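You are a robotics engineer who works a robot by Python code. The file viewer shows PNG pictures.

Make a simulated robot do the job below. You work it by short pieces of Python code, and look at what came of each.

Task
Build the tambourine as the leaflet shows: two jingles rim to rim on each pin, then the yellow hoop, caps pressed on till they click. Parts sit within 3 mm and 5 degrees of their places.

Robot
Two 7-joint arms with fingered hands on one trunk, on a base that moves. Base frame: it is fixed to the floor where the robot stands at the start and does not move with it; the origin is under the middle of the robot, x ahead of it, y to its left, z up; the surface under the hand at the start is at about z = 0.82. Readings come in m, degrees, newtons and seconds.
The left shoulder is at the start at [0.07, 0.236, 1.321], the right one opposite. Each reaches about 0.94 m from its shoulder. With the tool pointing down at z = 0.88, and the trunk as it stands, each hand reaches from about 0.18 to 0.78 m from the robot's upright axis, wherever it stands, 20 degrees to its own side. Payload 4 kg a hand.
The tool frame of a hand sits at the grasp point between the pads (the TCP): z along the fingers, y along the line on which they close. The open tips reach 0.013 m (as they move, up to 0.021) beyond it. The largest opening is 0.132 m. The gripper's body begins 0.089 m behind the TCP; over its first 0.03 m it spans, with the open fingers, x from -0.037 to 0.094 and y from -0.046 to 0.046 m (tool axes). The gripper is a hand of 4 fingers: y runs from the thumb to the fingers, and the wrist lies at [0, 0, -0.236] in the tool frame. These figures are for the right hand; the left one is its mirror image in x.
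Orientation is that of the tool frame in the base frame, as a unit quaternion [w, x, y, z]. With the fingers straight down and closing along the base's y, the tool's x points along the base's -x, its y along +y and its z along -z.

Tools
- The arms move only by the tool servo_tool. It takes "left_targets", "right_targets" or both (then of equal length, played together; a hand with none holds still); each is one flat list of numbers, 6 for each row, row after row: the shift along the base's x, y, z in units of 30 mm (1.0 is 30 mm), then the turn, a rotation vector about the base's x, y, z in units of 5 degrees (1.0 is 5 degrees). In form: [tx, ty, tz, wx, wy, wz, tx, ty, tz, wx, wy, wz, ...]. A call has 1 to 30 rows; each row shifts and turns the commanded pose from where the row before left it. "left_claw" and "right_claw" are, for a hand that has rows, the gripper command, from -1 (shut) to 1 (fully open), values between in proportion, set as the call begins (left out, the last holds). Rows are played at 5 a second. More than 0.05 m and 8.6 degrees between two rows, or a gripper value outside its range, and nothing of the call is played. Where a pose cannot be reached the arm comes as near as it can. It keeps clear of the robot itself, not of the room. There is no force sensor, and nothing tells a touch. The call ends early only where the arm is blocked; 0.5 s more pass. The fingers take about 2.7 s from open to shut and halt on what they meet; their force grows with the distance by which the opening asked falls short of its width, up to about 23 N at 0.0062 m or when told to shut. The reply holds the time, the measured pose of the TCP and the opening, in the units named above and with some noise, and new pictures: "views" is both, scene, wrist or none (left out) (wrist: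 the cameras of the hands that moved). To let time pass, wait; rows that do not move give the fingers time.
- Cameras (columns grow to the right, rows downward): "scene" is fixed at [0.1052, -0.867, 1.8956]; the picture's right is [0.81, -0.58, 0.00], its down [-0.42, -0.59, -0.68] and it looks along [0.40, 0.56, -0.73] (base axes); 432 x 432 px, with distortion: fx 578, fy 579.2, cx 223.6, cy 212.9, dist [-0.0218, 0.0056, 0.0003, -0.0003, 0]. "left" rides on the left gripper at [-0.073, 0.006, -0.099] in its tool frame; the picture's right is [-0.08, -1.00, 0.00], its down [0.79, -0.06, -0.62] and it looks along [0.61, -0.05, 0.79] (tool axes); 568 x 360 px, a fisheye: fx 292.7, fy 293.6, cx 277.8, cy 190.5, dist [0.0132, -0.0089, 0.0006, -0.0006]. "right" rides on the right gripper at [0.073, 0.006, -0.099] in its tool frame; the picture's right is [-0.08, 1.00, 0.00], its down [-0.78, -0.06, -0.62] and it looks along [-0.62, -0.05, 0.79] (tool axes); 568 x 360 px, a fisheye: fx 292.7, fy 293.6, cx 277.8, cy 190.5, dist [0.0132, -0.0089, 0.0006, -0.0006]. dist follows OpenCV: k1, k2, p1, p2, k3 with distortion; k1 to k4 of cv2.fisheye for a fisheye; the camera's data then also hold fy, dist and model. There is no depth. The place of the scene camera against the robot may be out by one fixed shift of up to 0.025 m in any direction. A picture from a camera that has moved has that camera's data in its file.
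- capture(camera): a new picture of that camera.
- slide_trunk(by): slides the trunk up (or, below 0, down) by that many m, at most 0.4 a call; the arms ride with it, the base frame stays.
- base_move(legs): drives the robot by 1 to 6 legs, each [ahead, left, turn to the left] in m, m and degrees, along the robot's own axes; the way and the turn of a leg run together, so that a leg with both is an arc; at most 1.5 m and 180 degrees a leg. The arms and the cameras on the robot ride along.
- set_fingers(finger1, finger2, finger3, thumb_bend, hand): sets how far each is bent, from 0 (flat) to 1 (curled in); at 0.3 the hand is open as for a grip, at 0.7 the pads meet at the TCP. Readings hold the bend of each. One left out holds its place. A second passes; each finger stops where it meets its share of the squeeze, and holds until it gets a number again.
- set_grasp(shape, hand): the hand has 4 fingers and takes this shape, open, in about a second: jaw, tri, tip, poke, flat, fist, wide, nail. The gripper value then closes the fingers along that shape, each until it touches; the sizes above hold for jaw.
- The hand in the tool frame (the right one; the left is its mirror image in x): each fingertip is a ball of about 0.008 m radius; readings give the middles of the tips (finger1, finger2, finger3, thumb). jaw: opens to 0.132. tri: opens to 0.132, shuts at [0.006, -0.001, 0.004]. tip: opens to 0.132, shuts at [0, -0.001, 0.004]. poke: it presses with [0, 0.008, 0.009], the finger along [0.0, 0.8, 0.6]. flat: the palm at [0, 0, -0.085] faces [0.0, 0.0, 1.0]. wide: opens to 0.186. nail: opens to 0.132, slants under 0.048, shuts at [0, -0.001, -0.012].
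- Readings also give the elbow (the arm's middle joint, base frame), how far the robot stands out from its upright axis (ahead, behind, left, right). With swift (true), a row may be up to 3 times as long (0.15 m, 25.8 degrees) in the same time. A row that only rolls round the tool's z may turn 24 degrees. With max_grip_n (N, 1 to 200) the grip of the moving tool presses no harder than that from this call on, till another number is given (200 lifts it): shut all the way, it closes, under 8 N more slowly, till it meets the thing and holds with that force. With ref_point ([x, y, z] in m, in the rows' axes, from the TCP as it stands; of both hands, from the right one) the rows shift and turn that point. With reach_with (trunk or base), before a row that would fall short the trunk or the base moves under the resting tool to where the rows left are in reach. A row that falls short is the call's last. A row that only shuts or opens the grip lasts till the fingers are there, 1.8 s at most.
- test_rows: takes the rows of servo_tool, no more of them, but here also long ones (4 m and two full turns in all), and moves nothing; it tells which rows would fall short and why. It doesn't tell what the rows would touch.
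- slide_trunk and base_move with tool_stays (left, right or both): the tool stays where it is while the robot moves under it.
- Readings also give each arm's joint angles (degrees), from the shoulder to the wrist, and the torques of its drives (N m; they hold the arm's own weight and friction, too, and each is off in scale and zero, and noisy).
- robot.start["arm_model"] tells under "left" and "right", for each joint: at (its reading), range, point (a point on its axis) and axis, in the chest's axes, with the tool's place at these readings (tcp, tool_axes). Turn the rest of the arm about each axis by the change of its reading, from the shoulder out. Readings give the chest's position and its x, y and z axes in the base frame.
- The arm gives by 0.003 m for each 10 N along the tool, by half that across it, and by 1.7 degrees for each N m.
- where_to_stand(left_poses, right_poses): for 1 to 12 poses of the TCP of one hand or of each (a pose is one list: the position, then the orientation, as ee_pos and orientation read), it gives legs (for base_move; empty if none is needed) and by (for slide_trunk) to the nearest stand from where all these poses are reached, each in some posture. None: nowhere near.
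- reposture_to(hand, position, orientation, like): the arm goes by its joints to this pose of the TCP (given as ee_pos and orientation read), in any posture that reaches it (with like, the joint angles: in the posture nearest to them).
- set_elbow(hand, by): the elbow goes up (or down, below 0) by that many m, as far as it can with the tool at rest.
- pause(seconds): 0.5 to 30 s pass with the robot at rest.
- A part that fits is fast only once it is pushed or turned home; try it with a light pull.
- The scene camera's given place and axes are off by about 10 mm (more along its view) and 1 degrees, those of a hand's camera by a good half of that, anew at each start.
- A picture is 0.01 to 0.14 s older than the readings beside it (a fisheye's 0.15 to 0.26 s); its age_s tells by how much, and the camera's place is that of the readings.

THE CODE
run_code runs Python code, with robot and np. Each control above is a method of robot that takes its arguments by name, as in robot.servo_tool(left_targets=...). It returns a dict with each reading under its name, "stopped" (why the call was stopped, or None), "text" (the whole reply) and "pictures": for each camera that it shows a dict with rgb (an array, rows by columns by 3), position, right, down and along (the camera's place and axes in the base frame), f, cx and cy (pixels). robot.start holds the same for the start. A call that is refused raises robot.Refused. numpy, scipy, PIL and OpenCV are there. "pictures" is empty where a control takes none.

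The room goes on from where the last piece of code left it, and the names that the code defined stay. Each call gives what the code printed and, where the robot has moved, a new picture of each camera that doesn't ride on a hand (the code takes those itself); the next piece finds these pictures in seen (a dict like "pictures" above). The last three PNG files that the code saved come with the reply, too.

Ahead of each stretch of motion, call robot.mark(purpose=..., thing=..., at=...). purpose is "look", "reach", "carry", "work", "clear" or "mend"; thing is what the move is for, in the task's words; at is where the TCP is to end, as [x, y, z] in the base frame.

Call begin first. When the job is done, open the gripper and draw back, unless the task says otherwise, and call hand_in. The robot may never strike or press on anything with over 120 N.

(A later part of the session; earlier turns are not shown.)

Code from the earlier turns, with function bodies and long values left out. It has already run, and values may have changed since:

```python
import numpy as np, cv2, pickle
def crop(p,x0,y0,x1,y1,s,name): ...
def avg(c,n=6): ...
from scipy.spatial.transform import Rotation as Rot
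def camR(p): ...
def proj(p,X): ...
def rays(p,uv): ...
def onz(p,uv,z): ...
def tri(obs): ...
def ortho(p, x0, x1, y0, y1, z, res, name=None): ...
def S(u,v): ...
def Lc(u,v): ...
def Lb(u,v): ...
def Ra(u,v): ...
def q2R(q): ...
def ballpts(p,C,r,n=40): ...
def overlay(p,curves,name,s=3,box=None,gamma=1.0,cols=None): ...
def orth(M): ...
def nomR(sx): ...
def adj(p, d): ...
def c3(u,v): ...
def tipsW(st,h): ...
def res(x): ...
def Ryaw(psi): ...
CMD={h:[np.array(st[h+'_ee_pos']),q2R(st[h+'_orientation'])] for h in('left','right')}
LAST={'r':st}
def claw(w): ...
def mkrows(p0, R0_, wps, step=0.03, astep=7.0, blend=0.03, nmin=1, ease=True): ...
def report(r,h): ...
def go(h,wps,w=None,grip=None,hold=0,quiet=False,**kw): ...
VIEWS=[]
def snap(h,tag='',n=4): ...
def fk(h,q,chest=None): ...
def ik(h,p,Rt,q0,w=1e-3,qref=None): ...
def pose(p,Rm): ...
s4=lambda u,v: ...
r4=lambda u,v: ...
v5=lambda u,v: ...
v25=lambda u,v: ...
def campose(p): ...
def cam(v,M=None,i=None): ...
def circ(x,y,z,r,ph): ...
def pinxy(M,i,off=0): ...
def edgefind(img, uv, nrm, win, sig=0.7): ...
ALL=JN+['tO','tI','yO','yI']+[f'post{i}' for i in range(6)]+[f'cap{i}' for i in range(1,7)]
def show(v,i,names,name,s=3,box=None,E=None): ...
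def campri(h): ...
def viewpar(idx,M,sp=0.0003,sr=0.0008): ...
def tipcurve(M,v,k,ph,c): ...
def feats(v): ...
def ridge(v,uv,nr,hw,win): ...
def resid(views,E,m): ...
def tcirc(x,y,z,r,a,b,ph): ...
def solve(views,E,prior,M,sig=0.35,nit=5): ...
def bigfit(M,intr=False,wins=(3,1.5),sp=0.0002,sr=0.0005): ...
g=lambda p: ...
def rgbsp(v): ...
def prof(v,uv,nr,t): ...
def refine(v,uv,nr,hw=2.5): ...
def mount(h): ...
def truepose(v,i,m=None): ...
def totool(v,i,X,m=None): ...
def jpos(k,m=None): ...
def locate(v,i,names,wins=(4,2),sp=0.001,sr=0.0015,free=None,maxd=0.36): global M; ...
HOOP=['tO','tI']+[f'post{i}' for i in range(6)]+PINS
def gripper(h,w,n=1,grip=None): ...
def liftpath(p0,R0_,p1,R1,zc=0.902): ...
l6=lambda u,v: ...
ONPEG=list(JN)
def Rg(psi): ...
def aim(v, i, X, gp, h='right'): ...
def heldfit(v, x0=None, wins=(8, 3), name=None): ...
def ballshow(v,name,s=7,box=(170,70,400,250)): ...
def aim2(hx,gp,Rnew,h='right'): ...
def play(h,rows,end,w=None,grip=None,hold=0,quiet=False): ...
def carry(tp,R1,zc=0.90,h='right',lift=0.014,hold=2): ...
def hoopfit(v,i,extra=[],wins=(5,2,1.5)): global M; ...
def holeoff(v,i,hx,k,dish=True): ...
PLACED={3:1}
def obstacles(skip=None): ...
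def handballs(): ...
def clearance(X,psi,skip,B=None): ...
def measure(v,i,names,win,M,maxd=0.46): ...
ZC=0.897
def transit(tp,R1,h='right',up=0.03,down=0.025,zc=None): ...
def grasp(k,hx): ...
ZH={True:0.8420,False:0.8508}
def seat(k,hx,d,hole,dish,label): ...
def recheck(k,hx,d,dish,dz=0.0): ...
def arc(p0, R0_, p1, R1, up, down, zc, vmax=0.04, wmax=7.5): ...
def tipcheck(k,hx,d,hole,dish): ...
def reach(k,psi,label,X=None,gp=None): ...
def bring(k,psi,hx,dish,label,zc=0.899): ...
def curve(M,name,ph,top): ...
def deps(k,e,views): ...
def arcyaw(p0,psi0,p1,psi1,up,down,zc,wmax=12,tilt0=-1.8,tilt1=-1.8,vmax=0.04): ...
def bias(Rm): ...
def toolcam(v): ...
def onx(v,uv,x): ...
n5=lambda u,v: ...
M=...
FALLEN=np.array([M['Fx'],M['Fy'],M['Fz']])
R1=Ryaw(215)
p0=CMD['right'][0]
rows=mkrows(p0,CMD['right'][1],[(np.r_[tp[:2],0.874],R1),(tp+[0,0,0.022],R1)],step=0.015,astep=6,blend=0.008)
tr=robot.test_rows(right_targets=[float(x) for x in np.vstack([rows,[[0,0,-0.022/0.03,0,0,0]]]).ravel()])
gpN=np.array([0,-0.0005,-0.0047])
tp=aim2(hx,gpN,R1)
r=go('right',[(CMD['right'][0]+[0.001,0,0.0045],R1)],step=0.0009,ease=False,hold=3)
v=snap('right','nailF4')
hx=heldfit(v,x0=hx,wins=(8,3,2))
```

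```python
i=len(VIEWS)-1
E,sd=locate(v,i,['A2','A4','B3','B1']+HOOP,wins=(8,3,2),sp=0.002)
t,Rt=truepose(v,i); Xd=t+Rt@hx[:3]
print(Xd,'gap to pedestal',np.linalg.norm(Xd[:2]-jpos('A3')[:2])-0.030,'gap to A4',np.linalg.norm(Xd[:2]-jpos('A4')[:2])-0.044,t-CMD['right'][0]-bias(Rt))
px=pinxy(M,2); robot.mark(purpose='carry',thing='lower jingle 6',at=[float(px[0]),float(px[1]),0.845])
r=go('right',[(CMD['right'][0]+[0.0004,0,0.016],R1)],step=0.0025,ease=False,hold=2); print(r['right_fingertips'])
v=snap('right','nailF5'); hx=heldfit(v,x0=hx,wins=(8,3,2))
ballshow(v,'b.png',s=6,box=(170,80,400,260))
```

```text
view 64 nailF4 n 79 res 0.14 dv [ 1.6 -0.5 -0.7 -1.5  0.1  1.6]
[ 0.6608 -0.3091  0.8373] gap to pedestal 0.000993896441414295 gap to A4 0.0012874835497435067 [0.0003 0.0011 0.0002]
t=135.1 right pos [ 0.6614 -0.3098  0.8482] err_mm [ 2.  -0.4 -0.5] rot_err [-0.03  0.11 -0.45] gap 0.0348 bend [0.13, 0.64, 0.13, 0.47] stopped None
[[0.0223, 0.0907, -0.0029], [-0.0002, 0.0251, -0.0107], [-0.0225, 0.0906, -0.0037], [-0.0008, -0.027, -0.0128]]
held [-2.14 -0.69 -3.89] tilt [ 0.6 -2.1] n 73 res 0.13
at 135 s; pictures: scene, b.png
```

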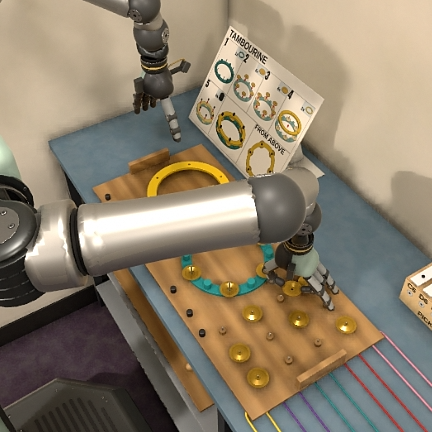

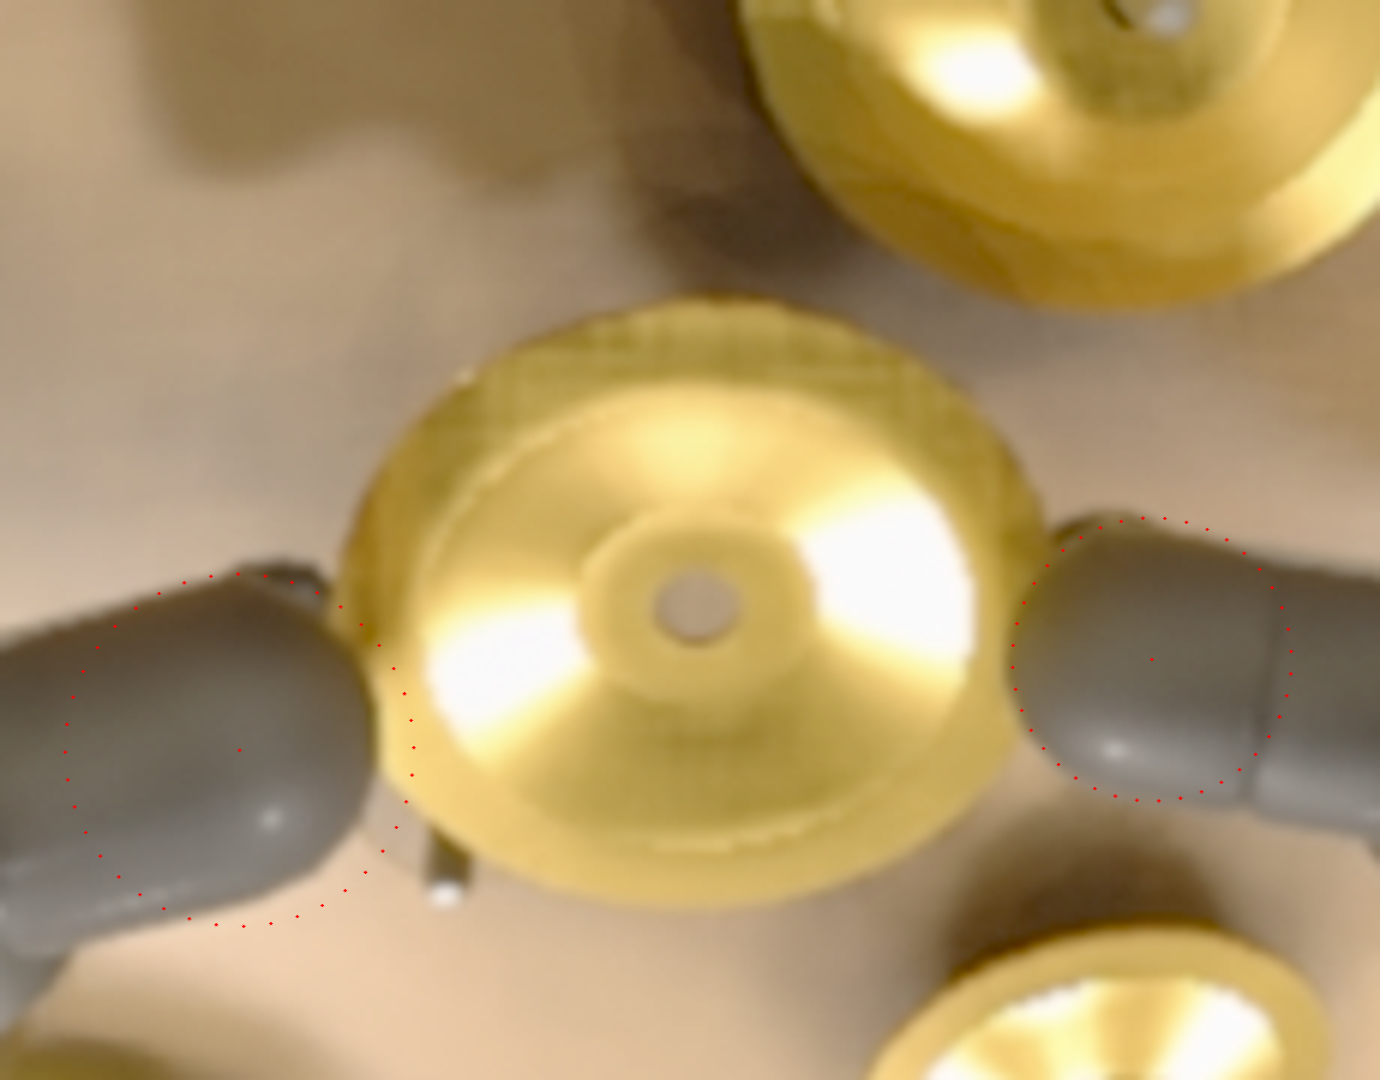

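```python
FALLEN=None
def bring(k,psi,hx,dish,label,zc=0.899,R1=None):
    R1=Rg(psi) if R1 is None else R1; px=pinxy(M,k); zr=0.8845 if dish else 0.8825; tp=np.array([*px,zr])-R1@hx[:3]-bias(R1)*[1,1,0]
    print('clearance',clearance(np.array([*px,0.845]),psi,k))
    robot.mark(purpose='carry',thing=label,at=[float(tp[0]),float(tp[1]),0.849]); p0,R0_=CMD['right']
    up=[z for z in(p0[2]+0.004,p0[2]+0.011,p0[2]+0.022,p0[2]+0.038) if z<zc-0.005]+[zc]
    rows=arc(p0,R0_,tp,R1,up,[zc-0.003,tp[2]+0.002,tp[2]],zc,vmax=0.036)
    play('right',[rows],(tp,R1),hold=1)
    v=snap('right',f'hover_p{k}'); i=len(VIEWS)-1
    hx=heldfit(v,x0=hx,wins=(8,3,2)); E=hoopfit(v,i,wins=(7,3,1.5)); d,hole=holeoff(v,i,hx,k,dish)
    show(v,i,ALL[12:],'b.png',s=2,E=E)
    n=sum(len(e[2]) for e in E); assert n>30 and np.linalg.norm(d)<0.0045
    return recheck(k,hx,d*0.3,dish,dz=0.8728-hole[2])
hx,d,hole=bring(2,207,hx,True,'lower jingle 6',zc=0.892,R1=Ryaw(207))
```

```text
clearance (np.float64(15.0), 'teal')
t=139.8 right pos [ 0.5595 -0.0542  0.8799] err_mm [ 0.5  0.2 -0.7] rot_err [ 0.25 -0.06 -0.04] gap 0.0348 bend [0.14, 0.64, 0.13, 0.47] stopped None
held [-2.32 -0.65 -3.56] tilt [ 0.4 -3.1] n 72 res 0.11
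view 66 hover_p2 n 23 res 0.12 dv [-0.7 -0.4 -0.1 -0.4  0.3  0.1] true-cmd [3.2 0.4 0.1]
pin-hole mm [ 0.41 -0.8 ] hole z 0.8806
Traceback (most recent call last):
  File "code66", line 15, in <module>
    hx,d,hole=bring(2,207,hx,True,'lower jingle 6',zc=0.892,R1=Ryaw(207))
              ~~~~~^^^^^^^^^^^^^^^^^^^^^^^^^^^^^^^^^^^^^^^^^^^^^^^^^^^^^^
  File "code66", line 13, in bring
    n=sum(len(e[2]) for e in E); assert n>30 and np.linalg.norm(d)<0.0045
                                        ^^^^^^^^^^^^^^^^^^^^^^^^^^^^^^^^^
AssertionError
at 140 s; pictures: scene, b.png
```

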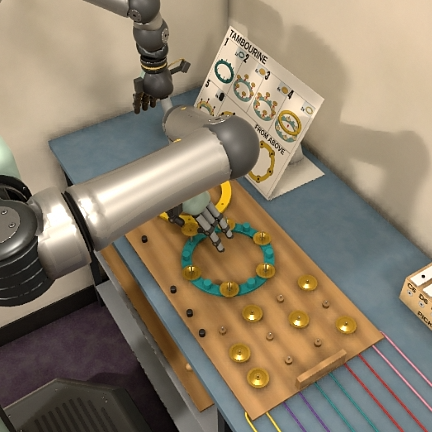

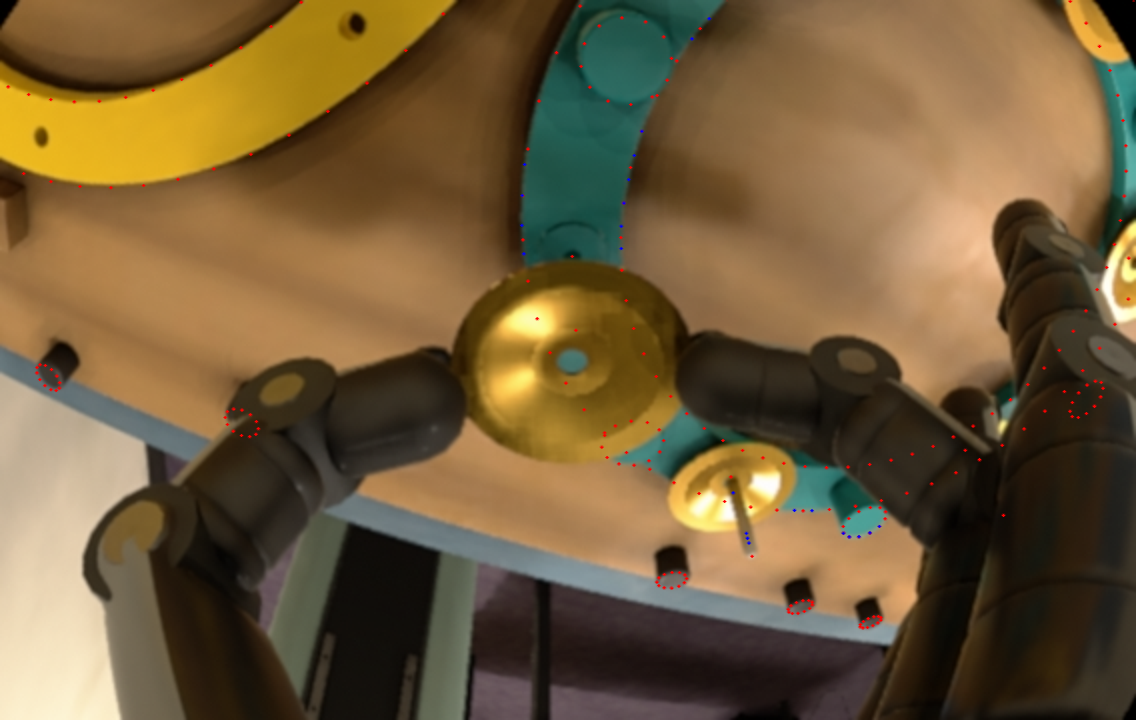

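```python
v=VIEWS[-1]; i=len(VIEWS)-1; hx=heldfit(v,x0=hx,wins=(4,2)); E=hoopfit(v,i,['cap3','cap4','cap5','cap6','cap1','bN']); d,hole=holeoff(v,i,hx,2,True)
hx,d,hole=recheck(2,hx,d*0.4,True,dz=0.8722-hole[2])
v=VIEWS[-1]; i=len(VIEWS)-1; E=hoopfit(v,i,['cap3','cap4','cap5','cap6','cap1','bN']); d2,hole2=holeoff(v,i,hx,2,True)
```

```text
held [-2.32 -0.65 -3.56] tilt [ 0.4 -3.1] n 72 res 0.11
view 66 hover_p2 n 63 res 0.41 dv [-0.4  0.  -0.2 -0.  -2.1 -2.1] true-cmd [3.  0.2 0.4]
pin-hole mm [ 0.61 -0.67] hole z 0.881
t=140.5 right pos [ 0.5597 -0.0554  0.8712] err_mm [ 0.4 -0.8 -0.7] rot_err [ 0.25 -0.06 -0.04] gap 0.0348 bend [0.14, 0.64, 0.13, 0.47] stopped None
held [-2.29 -0.64 -3.62] tilt [ 0.3 -3.2] n 69 res 0.1
view 67 tip_p2 n 33 res 0.18 dv [ 0.3 -1.1 -1.3 -0.1  0.7 -1.1] true-cmd [ 3.3 -0.7 -0.8]
pin-hole mm [0.04 0.54] hole z 0.8711
view 67 tip_p2 n 72 res 0.4 dv [ 0.6 -0.9 -1.3 -0.4 -1.2 -2.3] true-cmd [ 3.2 -0.8 -0.7]
pin-hole mm [0.14 0.64] hole z 0.8712
at 141 s; pictures: scene, c.png
```

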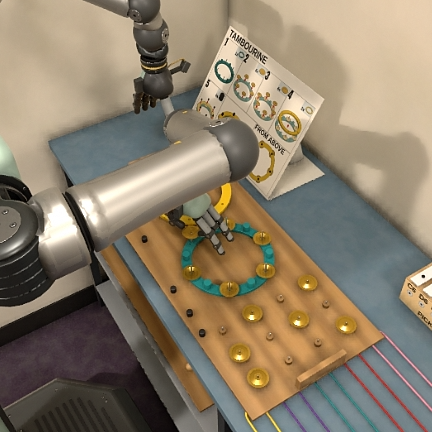

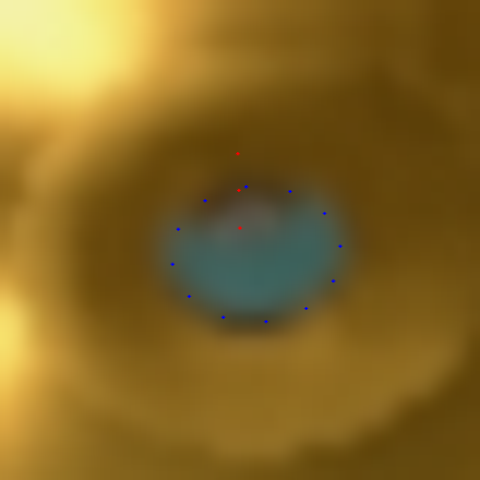

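```python
def seat(k,hx,d,hole,dish,label,w=0.054):
    R1=CMD['right'][1]; p0=CMD['right'][0]; zh=ZH[dish]
    p1=p0+[d[0]*0.8,d[1]*0.8,-0.001]; p2=p1+[0,0,-0.006]; p3=np.r_[p2[:2],p0[2]+zh-hole[2]]
    play('right',[mkrows(p0,R1,[(p1,R1)]),mkrows(p1,R1,[(p2,R1)],step=0.0031,ease=False),mkrows(p2,R1,[(p3,R1)],step=0.008)],(p3,R1),hold=2)
    v=snap('right',f'seat_p{k}'); i=len(VIEWS)-1
    h1=heldfit(v,x0=hx,wins=(6,2),name='a.png'); E=hoopfit(v,i); d,hole=holeoff(v,i,h1,k,dish)
    assert np.linalg.norm(h1[:3]-hx[:3])<0.002 and np.linalg.norm(d)<0.0018
    robot.mark(purpose='clear',thing=label,at=[float(p3[0]),float(p3[1]),ZC])
    gripper('right',w,n=1); PLACED[k]=PLACED.get(k,0)+1
    v=snap('right',f'rel_p{k}'); i=len(VIEWS)-1
    h2=heldfit(v,x0=h1,wins=(8,3,2)); E=hoopfit(v,i); holeoff(v,i,h2,k,dish); crop(v,150,60,450,300,3,'c.png')
seat(2,hx,d,hole,True,'lower jingle 6',w=0.0478)
for k in ONPEG: print(k,[(psi,float(clearance(jpos(k),psi,k)[0])) for psi in range(27,215,15)])
for k in range(6): print('pin',k,[(psi,float(clearance(np.array([*pinxy(M,k),0.8455]),psi,k)[0])) for psi in range(27,215,15)])
```

```text
t=142.4 right pos [ 0.5601 -0.0542  0.8417] err_mm [ 0.8  0.  -1.1] rot_err [ 0.25 -0.06 -0.04] gap 0.0348 bend [0.14, 0.64, 0.13, 0.47] stopped None
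held [-2.07 -0.66 -3.72] tilt [ 0.2 -3.8] n 49 res 0.13
view 68 seat_p2 n 44 res 0.17 dv [ 0.7 -0.6 -1.1  0.1  0.  -0.4] true-cmd [ 3.  -0.  -0.8]
pin-hole mm [ 0.12 -0.66] hole z 0.8421
t=143.7 right pos [ 0.5602 -0.0541  0.842 ] err_mm [ 0.9  0.1 -0.8] rot_err [ 0.25 -0.06 -0.04] gap 0.0486 bend [0.02, 0.59, 0.02, 0.42] stopped None
held [-2.09 -0.22 -1.25] tilt [-0.6 -0.6] n 65 res 0.17
view 69 rel_p2 n 51 res 0.14 dv [ 0.6 -0.5 -1.  -0.2  0.6 -1.4] true-cmd [ 2.9 -0.1 -0.5]
pin-hole mm [-0.2  -0.24] hole z 0.8399
A2 [(27, -2.3), (42, 10.3), (57, 12.9), (72, 7.1), (87, 9.7), (102, 1.6), (117, -4.3), (132, 1.6), (147, -2.4), (162, 7.6), (177, 2.6), (192, 5.1), (207, -2.4)]
A4 [(27, -2.4), (42, -2.4), (57, -2.4), (72, 7.0), (87, 11.1), (102, 1.6), (117, -4.1), (132, 1.6), (147, -2.4), (162, 7.7), (177, 2.7), (192, 8.4), (207, 19.0)]
B1 [(27, 5.3), (42, 1.6), (57, 20.9), (72, 17.4), (87, 12.8), (102, 17.3), (117, 23.1), (132, 17.2), (147, 6.7), (162, -0.8), (177, -3.7), (192, -0.8), (207, 0.3)]
B3 [(27, -2.4), (42, 1.6), (57, -4.1), (72, 1.6), (87, 10.9), (102, 7.1), (117, -4.2), (132, 6.7), (147, 0.2), (162, 3.1), (177, 2.6), (192, 3.1), (207, -2.4)]
C1 [(27, 3.1), (42, -3.4), (57, 5.5), (72, 17.3), (87, 12.7), (102, 17.3), (117, 25.2), (132, 15.5), (147, 5.8), (162, -1.5), (177, -4.3), (192, -1.6), (207, -6.5)]
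C4 [(27, -2.4), (42, 1.6), (57, -4.2), (72, 1.6), (87, 10.8), (102, -8.0), (117, -6.4), (132, -8.0), (147, -6.5), (162, 9.2), (177, 4.1), (192, 9.6), (207, 19.5)]
pin 0 [(27, -2.9), (42, -7.1), (57, 4.2), (72, 13.7), (87, 15.1), (102, 13.7), (117, 4.0), (132, -7.6), (147, -3.1), (162, -8.0), (177, -4.2), (192, -8.9), (207, -4.0)]
pin 1 [(27, -4.2), (42, -8.9), (57, -4.0), (72, -8.0), (87, -2.9), (102, -7.1), (117, 4.2), (132, 13.7), (147, 8.0), (162, 3.1), (177, 0.6), (192, -7.6), (207, -3.1)]
pin 2 [(27, 11.4), (42, 12.8), (57, 7.8), (72, 1.1), (87, -4.2), (102, -8.9), (117, -4.0), (132, -8.0), (147, -2.9), (162, -7.1), (177, 4.2), (192, 13.7), (207, 15.1)]
pin 3 [(27, -4.0), (42, 1.2), (57, 8.1), (72, 12.7), (87, 8.3), (102, 5.9), (117, 7.8), (132, 1.1), (147, -4.2), (162, -8.9), (177, -4.0), (192, -8.0), (207, -2.9)]
pin 4 [(27, -3.1), (42, -8.0), (57, -4.2), (72, -8.9), (87, -4.0), (102, 1.2), (117, 4.0), (132, 10.0), (147, 1.4), (162, 5.8), (177, 7.0), (192, 1.1), (207, -4.2)]
pin 5 [(27, 15.1), (42, 13.7), (57, 4.0), (72, -7.6), (87, -3.1), (102, -8.0), (117, -4.2), (132, -8.9), (147, -4.0), (162, 1.2), (177, 7.2), (192, 4.6), (207, 2.4)]
at 144 s; pictures: scene, a.png, c.png
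```

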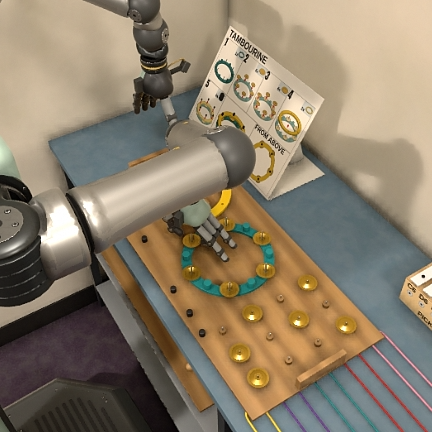

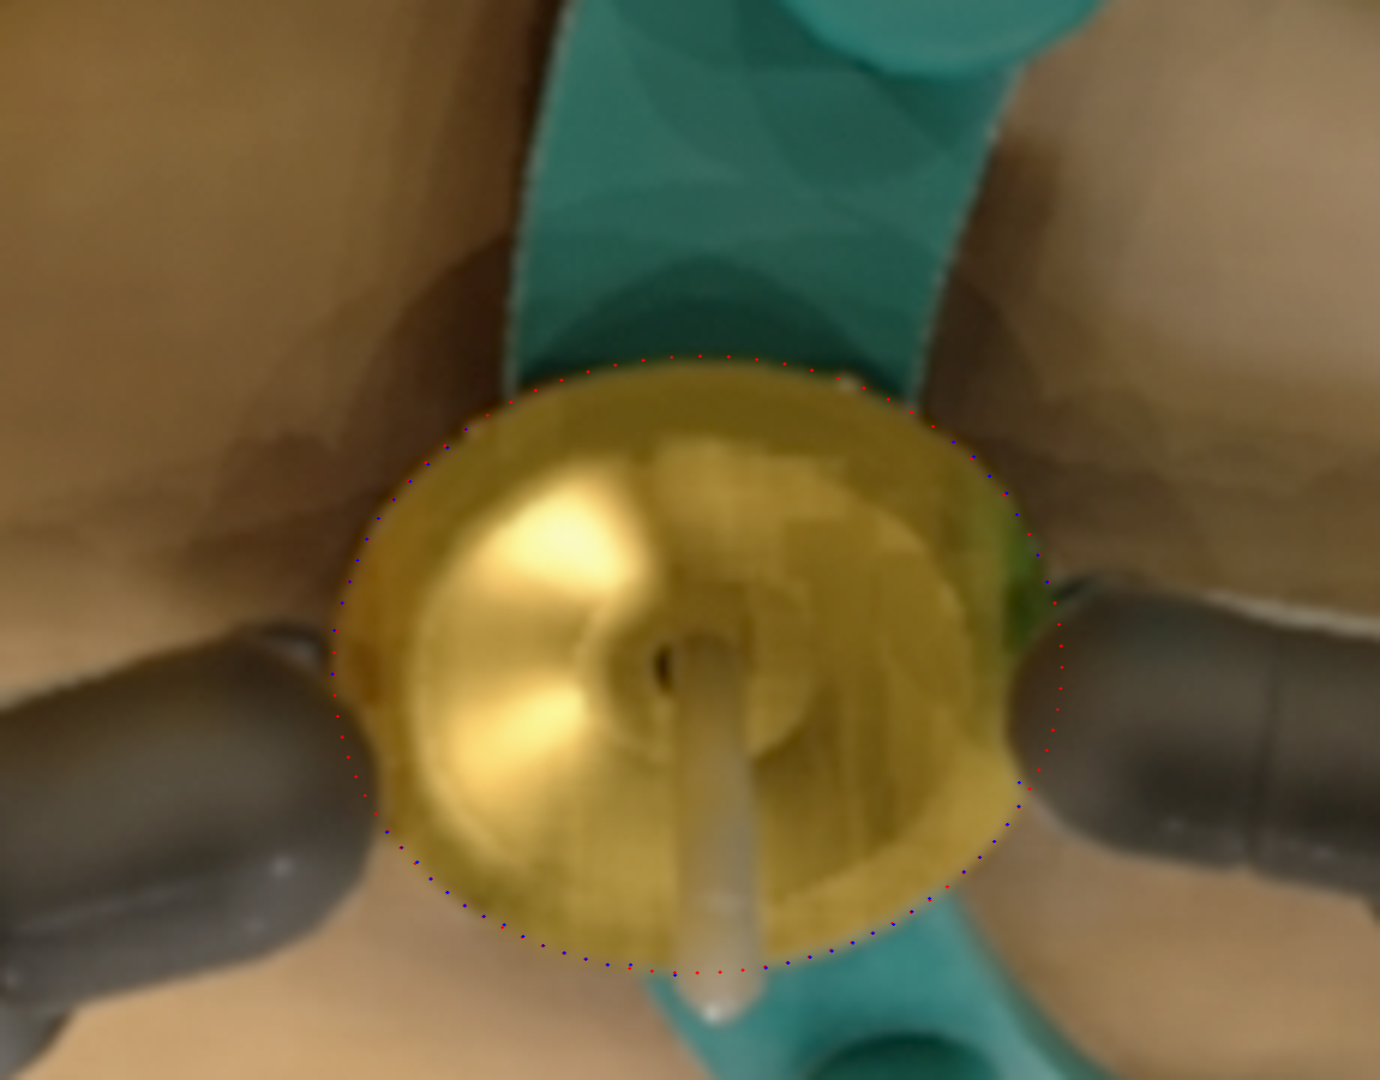

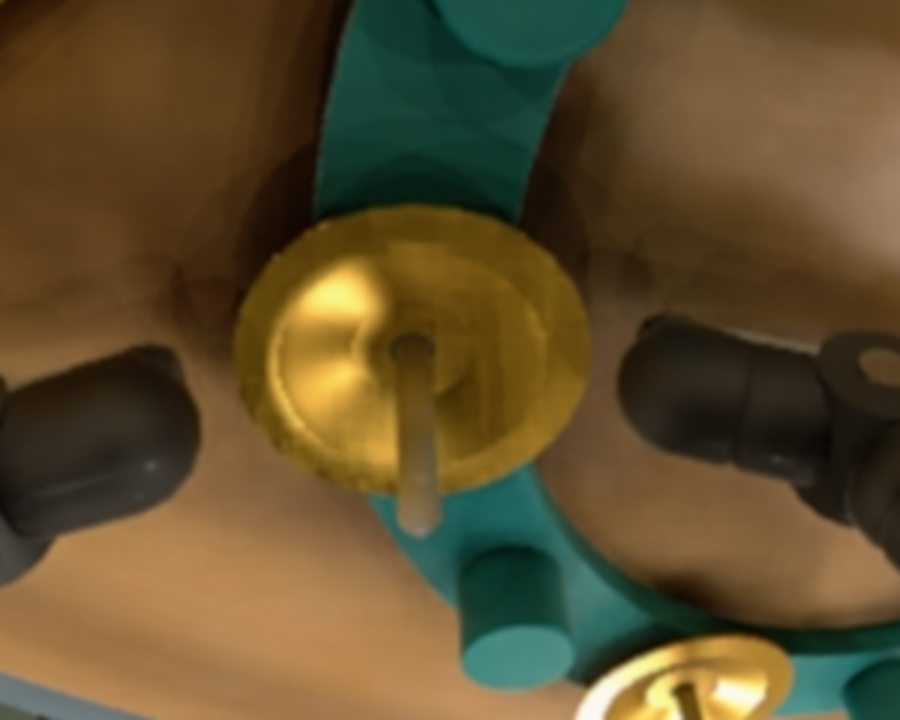

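```python
ZH[False]=0.8528
def Rg(psi): return Ryaw(psi)@Rot.from_euler('x',-1.3,degrees=True).as_matrix()
GP=np.array([0.0,-0.0012,0.0046])
def reach(k,psi,label,w=None):
    R1=Rg(psi); X=jpos(k); tp=X-R1@GP-bias(R1)*[1,1,0]+[0,0,0.0006]
    print('clearance',clearance(X,psi,k))
    robot.mark(purpose='reach',thing=label,at=[float(x) for x in tp]); p0,R0_=CMD['right']; t1=tp+[0,0,0.016]
    up=[z for z in(p0[2]+0.012,p0[2]+0.034) if z<ZC-0.005]+[ZC]
    rows=arc(p0,R0_,t1,R1,up,[ZC-0.006,t1[2]+0.009,t1[2]],ZC)
    play('right',[rows],(t1,R1),quiet=True,w=w)
    go('right',[(tp,R1)],step=0.009,ease=False,hold=2)
    v=snap('right','at'+k); return heldfit(v,wins=(10,4,2),name='a.png')
p0,R1=CMD['right']
go('right',[(np.r_[p0[:2],ZC],R1)],step=0.022)
r=robot.set_grasp(shape='tip',hand='right'); LAST['r']=r; report(r,'right')
hx=reach('A4',203,'upper jingle 1',w=0.054)
hx=grasp('A4',hx); print(LAST['r']['right_fingertips'])
```

```text
t=144.9 right pos [ 0.5611 -0.0536  0.8961] err_mm [ 1.8  0.6 -0.9] rot_err [ 0.28 -0.17 -0.04] gap 0.0486 bend [0.02, 0.59, 0.02, 0.42] stopped None
t=145.8 right pos [ 0.561  -0.0535  0.8957] err_mm [ 1.7  0.7 -1.3] rot_err [ 0.25 -0.06 -0.04] gap 0.1314 bend [0.02, 0.3, 0.02, 0.31] stopped None
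clearance (np.float64(15.0), 'C4')
t=150.5 right pos [ 0.7047 -0.3121  0.8426] err_mm [ 1.5 -0.2 -2.7] rot_err [ 0.1   0.17 -0.16] gap 0.0549 bend [0.02, 0.54, 0.0, 0.53] stopped None
held [-1.06 -1.47  4.08] tilt [ 1.6 -0.3] n 78 res 0.08
t=152.7 right pos [ 0.7034 -0.3129  0.8453] err_mm [ 1.3 -0.8 -0.6] rot_err [ 0.21  0.19 -0.16] gap 0.0373 bend [0.13, 0.59, 0.13, 0.58] stopped None
held [ 0.66 -1.37  4.27] tilt [1.8 0. ] n 62 res 0.11
[[0.0237, 0.092, -0.0043], [-0.0002, 0.0277, 0.005], [-0.0226, 0.0919, -0.0045], [0.0002, -0.0296, 0.0045]]
at 153 s; pictures: scene, a.png
```

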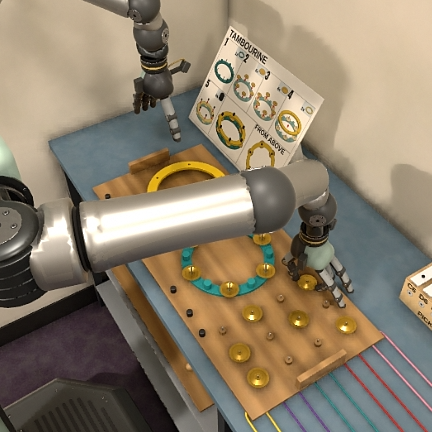

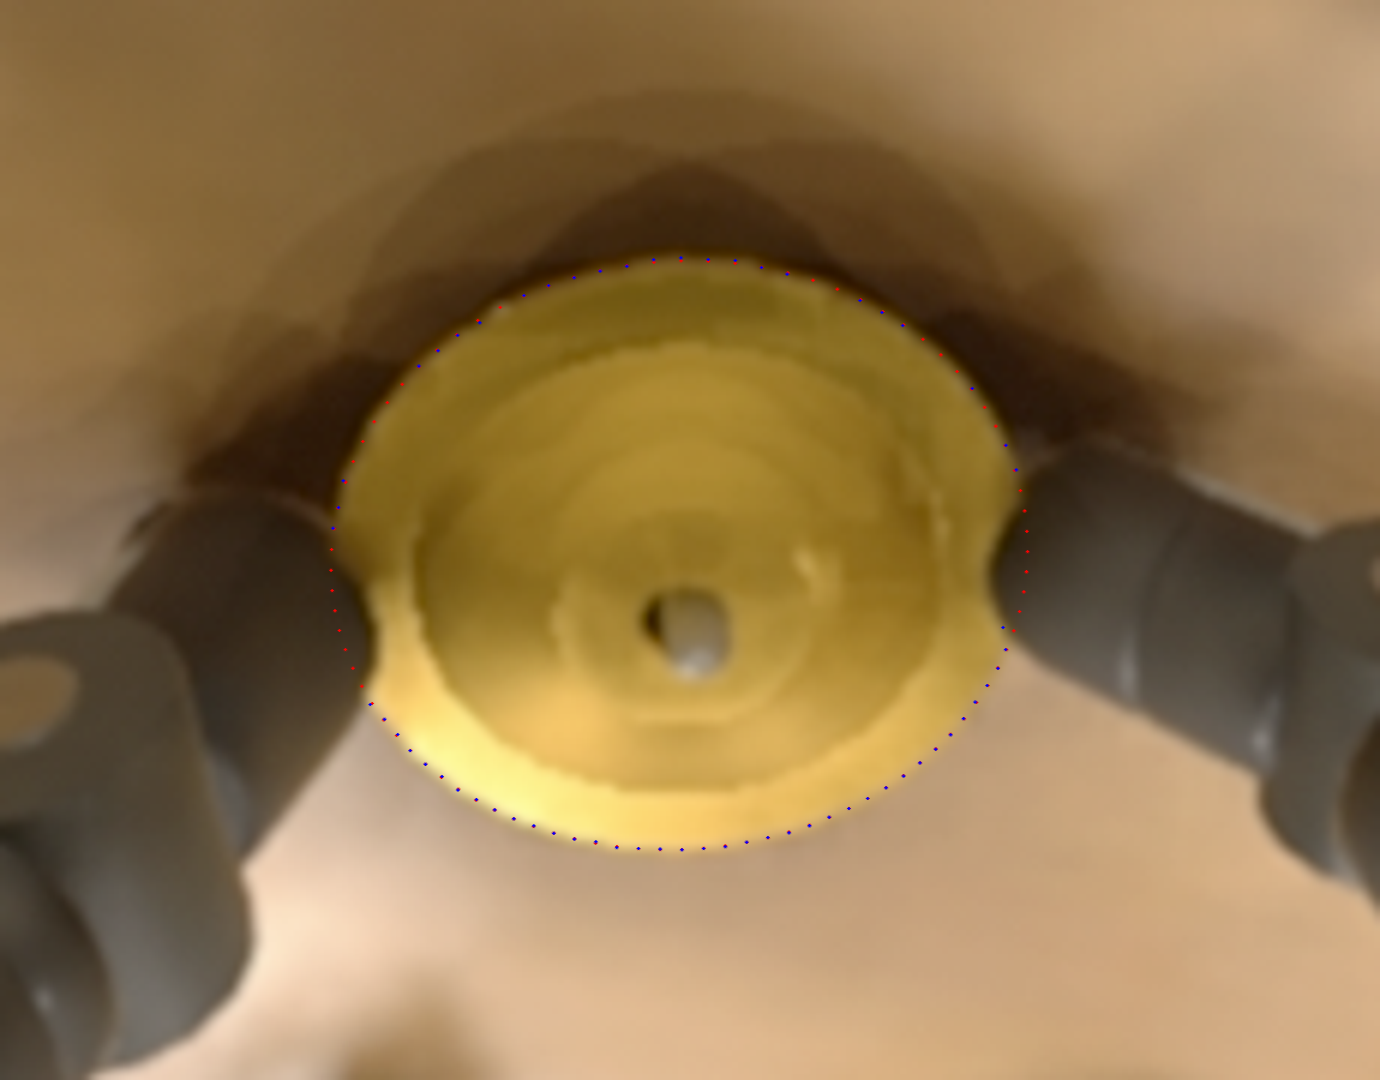

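```python
p0,R1=CMD['right']; px=pinxy(M,2); robot.mark(purpose='carry',thing='upper jingle 1',at=[float(px[0]),float(px[1]),0.853])
r=go('right',[(p0+R1@[0,0.0006,0]+[0,0,0.0005],R1),(p0+R1@[0,0.0006,0]+[0,0,0.0035],R1)],step=0.002,ease=False,hold=3,blend=0.0002)
v=snap('right','liftA4'); h1=heldfit(v,x0=hx,wins=(6,2),name='a.png')
assert np.linalg.norm(h1[:3]-hx[:3])<0.0008 and np.abs(h1[3:]-hx[3:]).max()<0.03
hx,d,hole=bring(2,203,h1,False,'upper jingle 1')
```

```text
t=153.9 right pos [ 0.7032 -0.3126  0.8485] err_mm [ 0.8  0.  -0.9] rot_err [ 0.1   0.17 -0.16] gap 0.037 bend [0.13, 0.59, 0.14, 0.59] stopped None
held [ 0.43 -1.16  4.83] tilt [ 2. -1.] n 75 res 0.13
clearance (np.float64(15.4), 'teal')
t=158.7 right pos [ 0.5576 -0.0552  0.8863] err_mm [ 0.7  0.6 -1.1] rot_err [ 0.03 -0.08 -0.04] gap 0.037 bend [0.14, 0.59, 0.14, 0.59] stopped None
held [ 0.31 -1.15  5.06] tilt [ 1.3 -0.9] n 54 res 0.14
view 73 hover_p2 n 24 res 0.28 dv [-1.   0.3  0.  -0.3  0.1  1. ] true-cmd [ 2.5  1.1 -1. ]
pin-hole mm [ 0.8  -1.71] hole z 0.8848
Traceback (most recent call last):
  File "code70", line 6, in <module>
    hx,d,hole=bring(2,203,h1,False,'upper jingle 1')
              ~~~~~^^^^^^^^^^^^^^^^^^^^^^^^^^^^^^^^^
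  File "code66", line 13, in bring
    n=sum(len(e[2]) for e in E); assert n>30 and np.linalg.norm(d)<0.0045
                                        ^^^^^^^^^^^^^^^^^^^^^^^^^^^^^^^^^
AssertionError
at 159 s; pictures: scene, a.png, b.png
```

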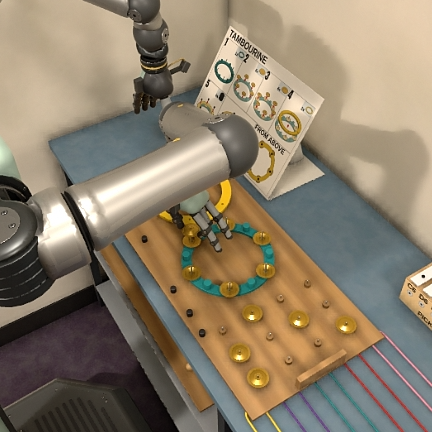

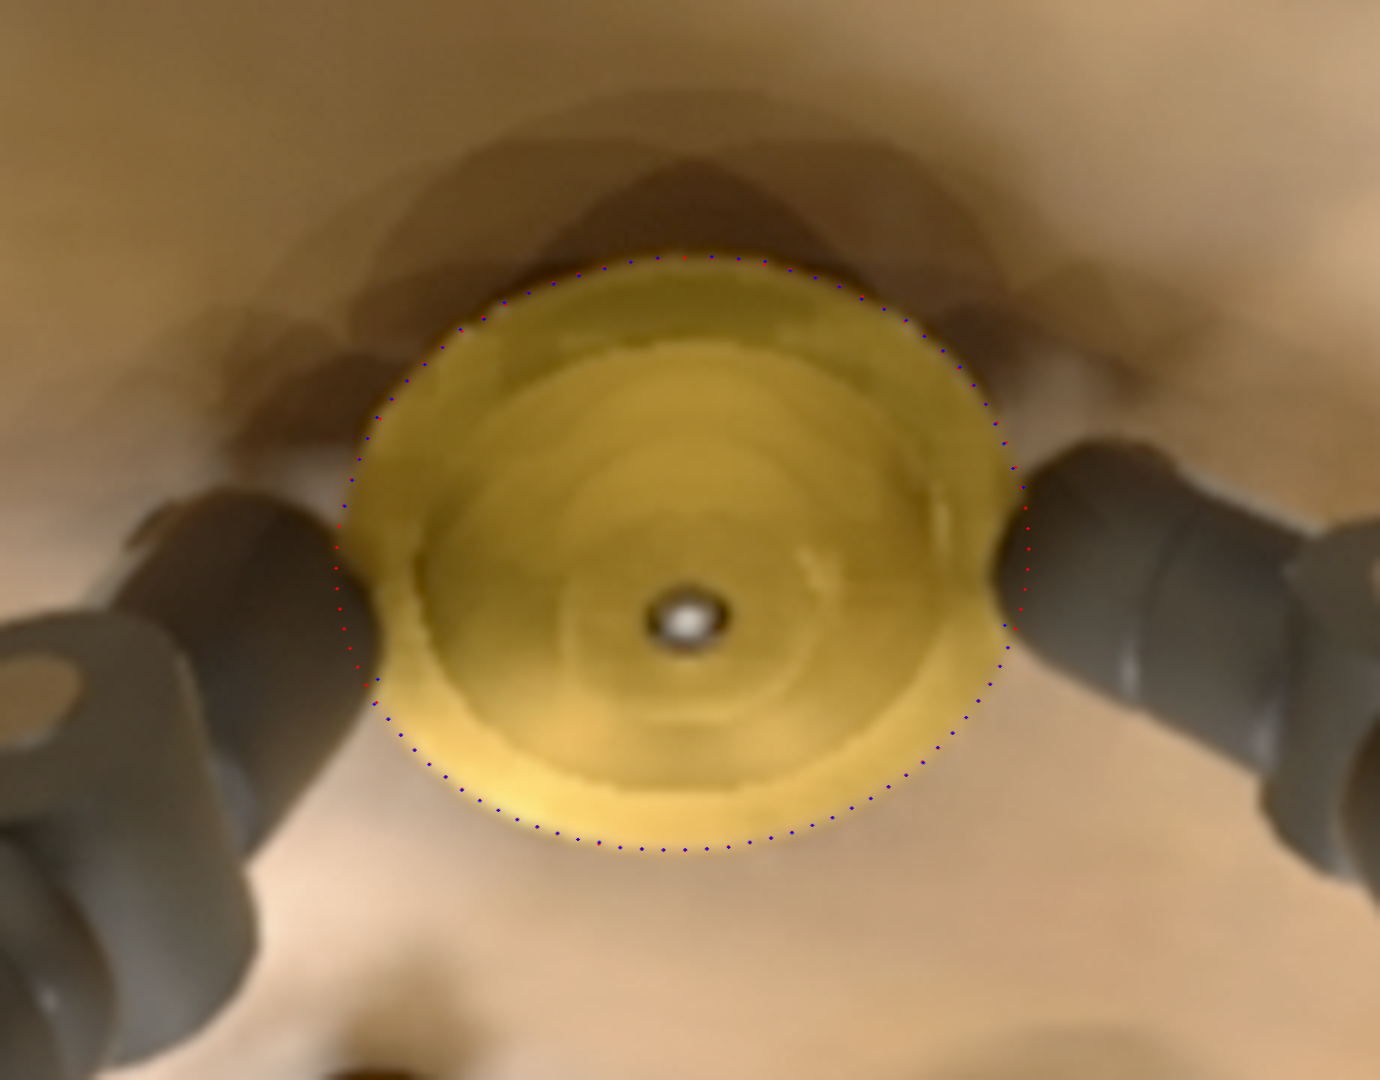

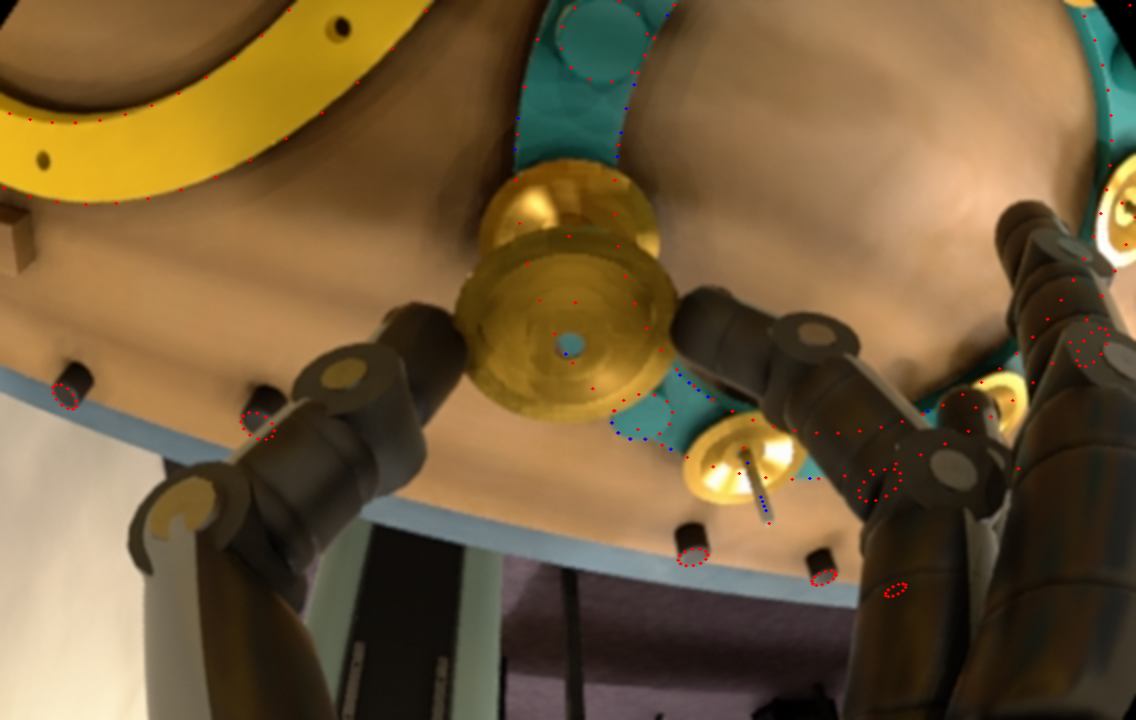

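```python
v=VIEWS[-1];i=len(VIEWS)-1; hx=heldfit(v,x0=h1,wins=(4,2)); hoopfit(v,i); d,hole=holeoff(v,i,hx,2,False)
robot.mark(purpose='carry',thing='upper jingle 1',at=[float(x) for x in [*CMD['right'][0][:2],0.849]])
hx,d,hole=recheck(2,hx,d*0.3,False,dz=0.8728-hole[2])
```

```text
held [ 0.31 -1.15  5.06] tilt [ 1.3 -0.9] n 54 res 0.14
view 73 hover_p2 n 23 res 0.25 dv [-1.   0.3 -0.1 -0.3  0.1  0.9] true-cmd [ 2.5  1.1 -1. ]
pin-hole mm [ 0.73 -1.72] hole z 0.8849
t=159.4 right pos [ 0.5575 -0.055   0.8739] err_mm [ 0.4  1.3 -1.3] rot_err [ 0.12  0.05 -0.04] gap 0.037 bend [0.14, 0.59, 0.14, 0.59] stopped None
held [ 0.41 -1.14  4.86] tilt [ 1.4 -0.5] n 44 res 0.11
view 74 tip_p2 n 20 res 0.11 dv [ 0.1 -0.7  0.8 -0.1  0.1 -0.1] true-cmd [ 2.9  0.7 -1. ]
pin-hole mm [ 0.04 -0.81] hole z 0.873
at 159 s; pictures: scene, c.png
```

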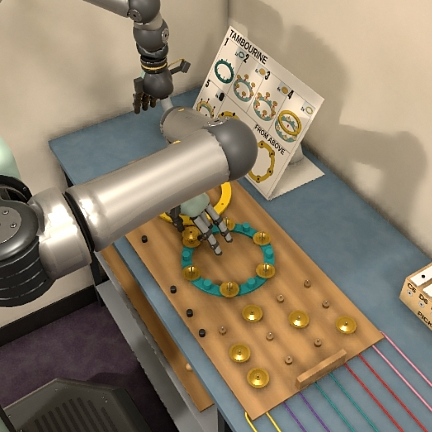

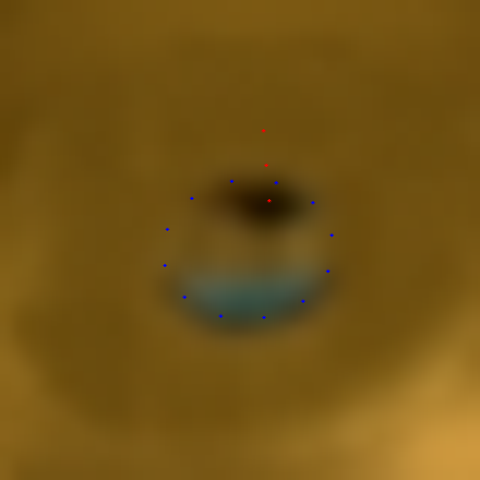

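```python
seat(2,hx,d,hole,False,'upper jingle 1')
```

```text
t=161.1 right pos [ 0.5571 -0.0589  0.8531] err_mm [-0.1 -1.9 -2. ] rot_err [-0.02  0.14 -0.16] gap 0.037 bend [0.14, 0.59, 0.14, 0.59] stopped None
held [ 0.7  -1.22  4.81] tilt [ 1.3 -1.4] n 49 res 0.13
view 75 seat_p2 n 30 res 0.19 dv [-0.2 -0.9 -0.2 -0.3  0.3 -1.1] true-cmd [ 2.3 -0.4 -0.9]
pin-hole mm [0.35 0.76] hole z 0.853
t=162.7 right pos [ 0.5569 -0.0584  0.8532] err_mm [-0.3 -1.4 -1.9] rot_err [-0.02  0.14 -0.16] gap 0.0522 bend [0.01, 0.54, 0.01, 0.54] stopped None
held [ 1.25 -1.05 10.35] tilt [ 0.3 -3.3] n 67 res 0.14
view 76 rel_p2 n 36 res 0.12 dv [-0.7 -0.8 -0.1  0.   0.4 -0.5] true-cmd [ 1.9  0.3 -0.8]
pin-hole mm [-0.01 -0.05] hole z 0.8475
at 163 s; pictures: scene, a.png, c.png
```

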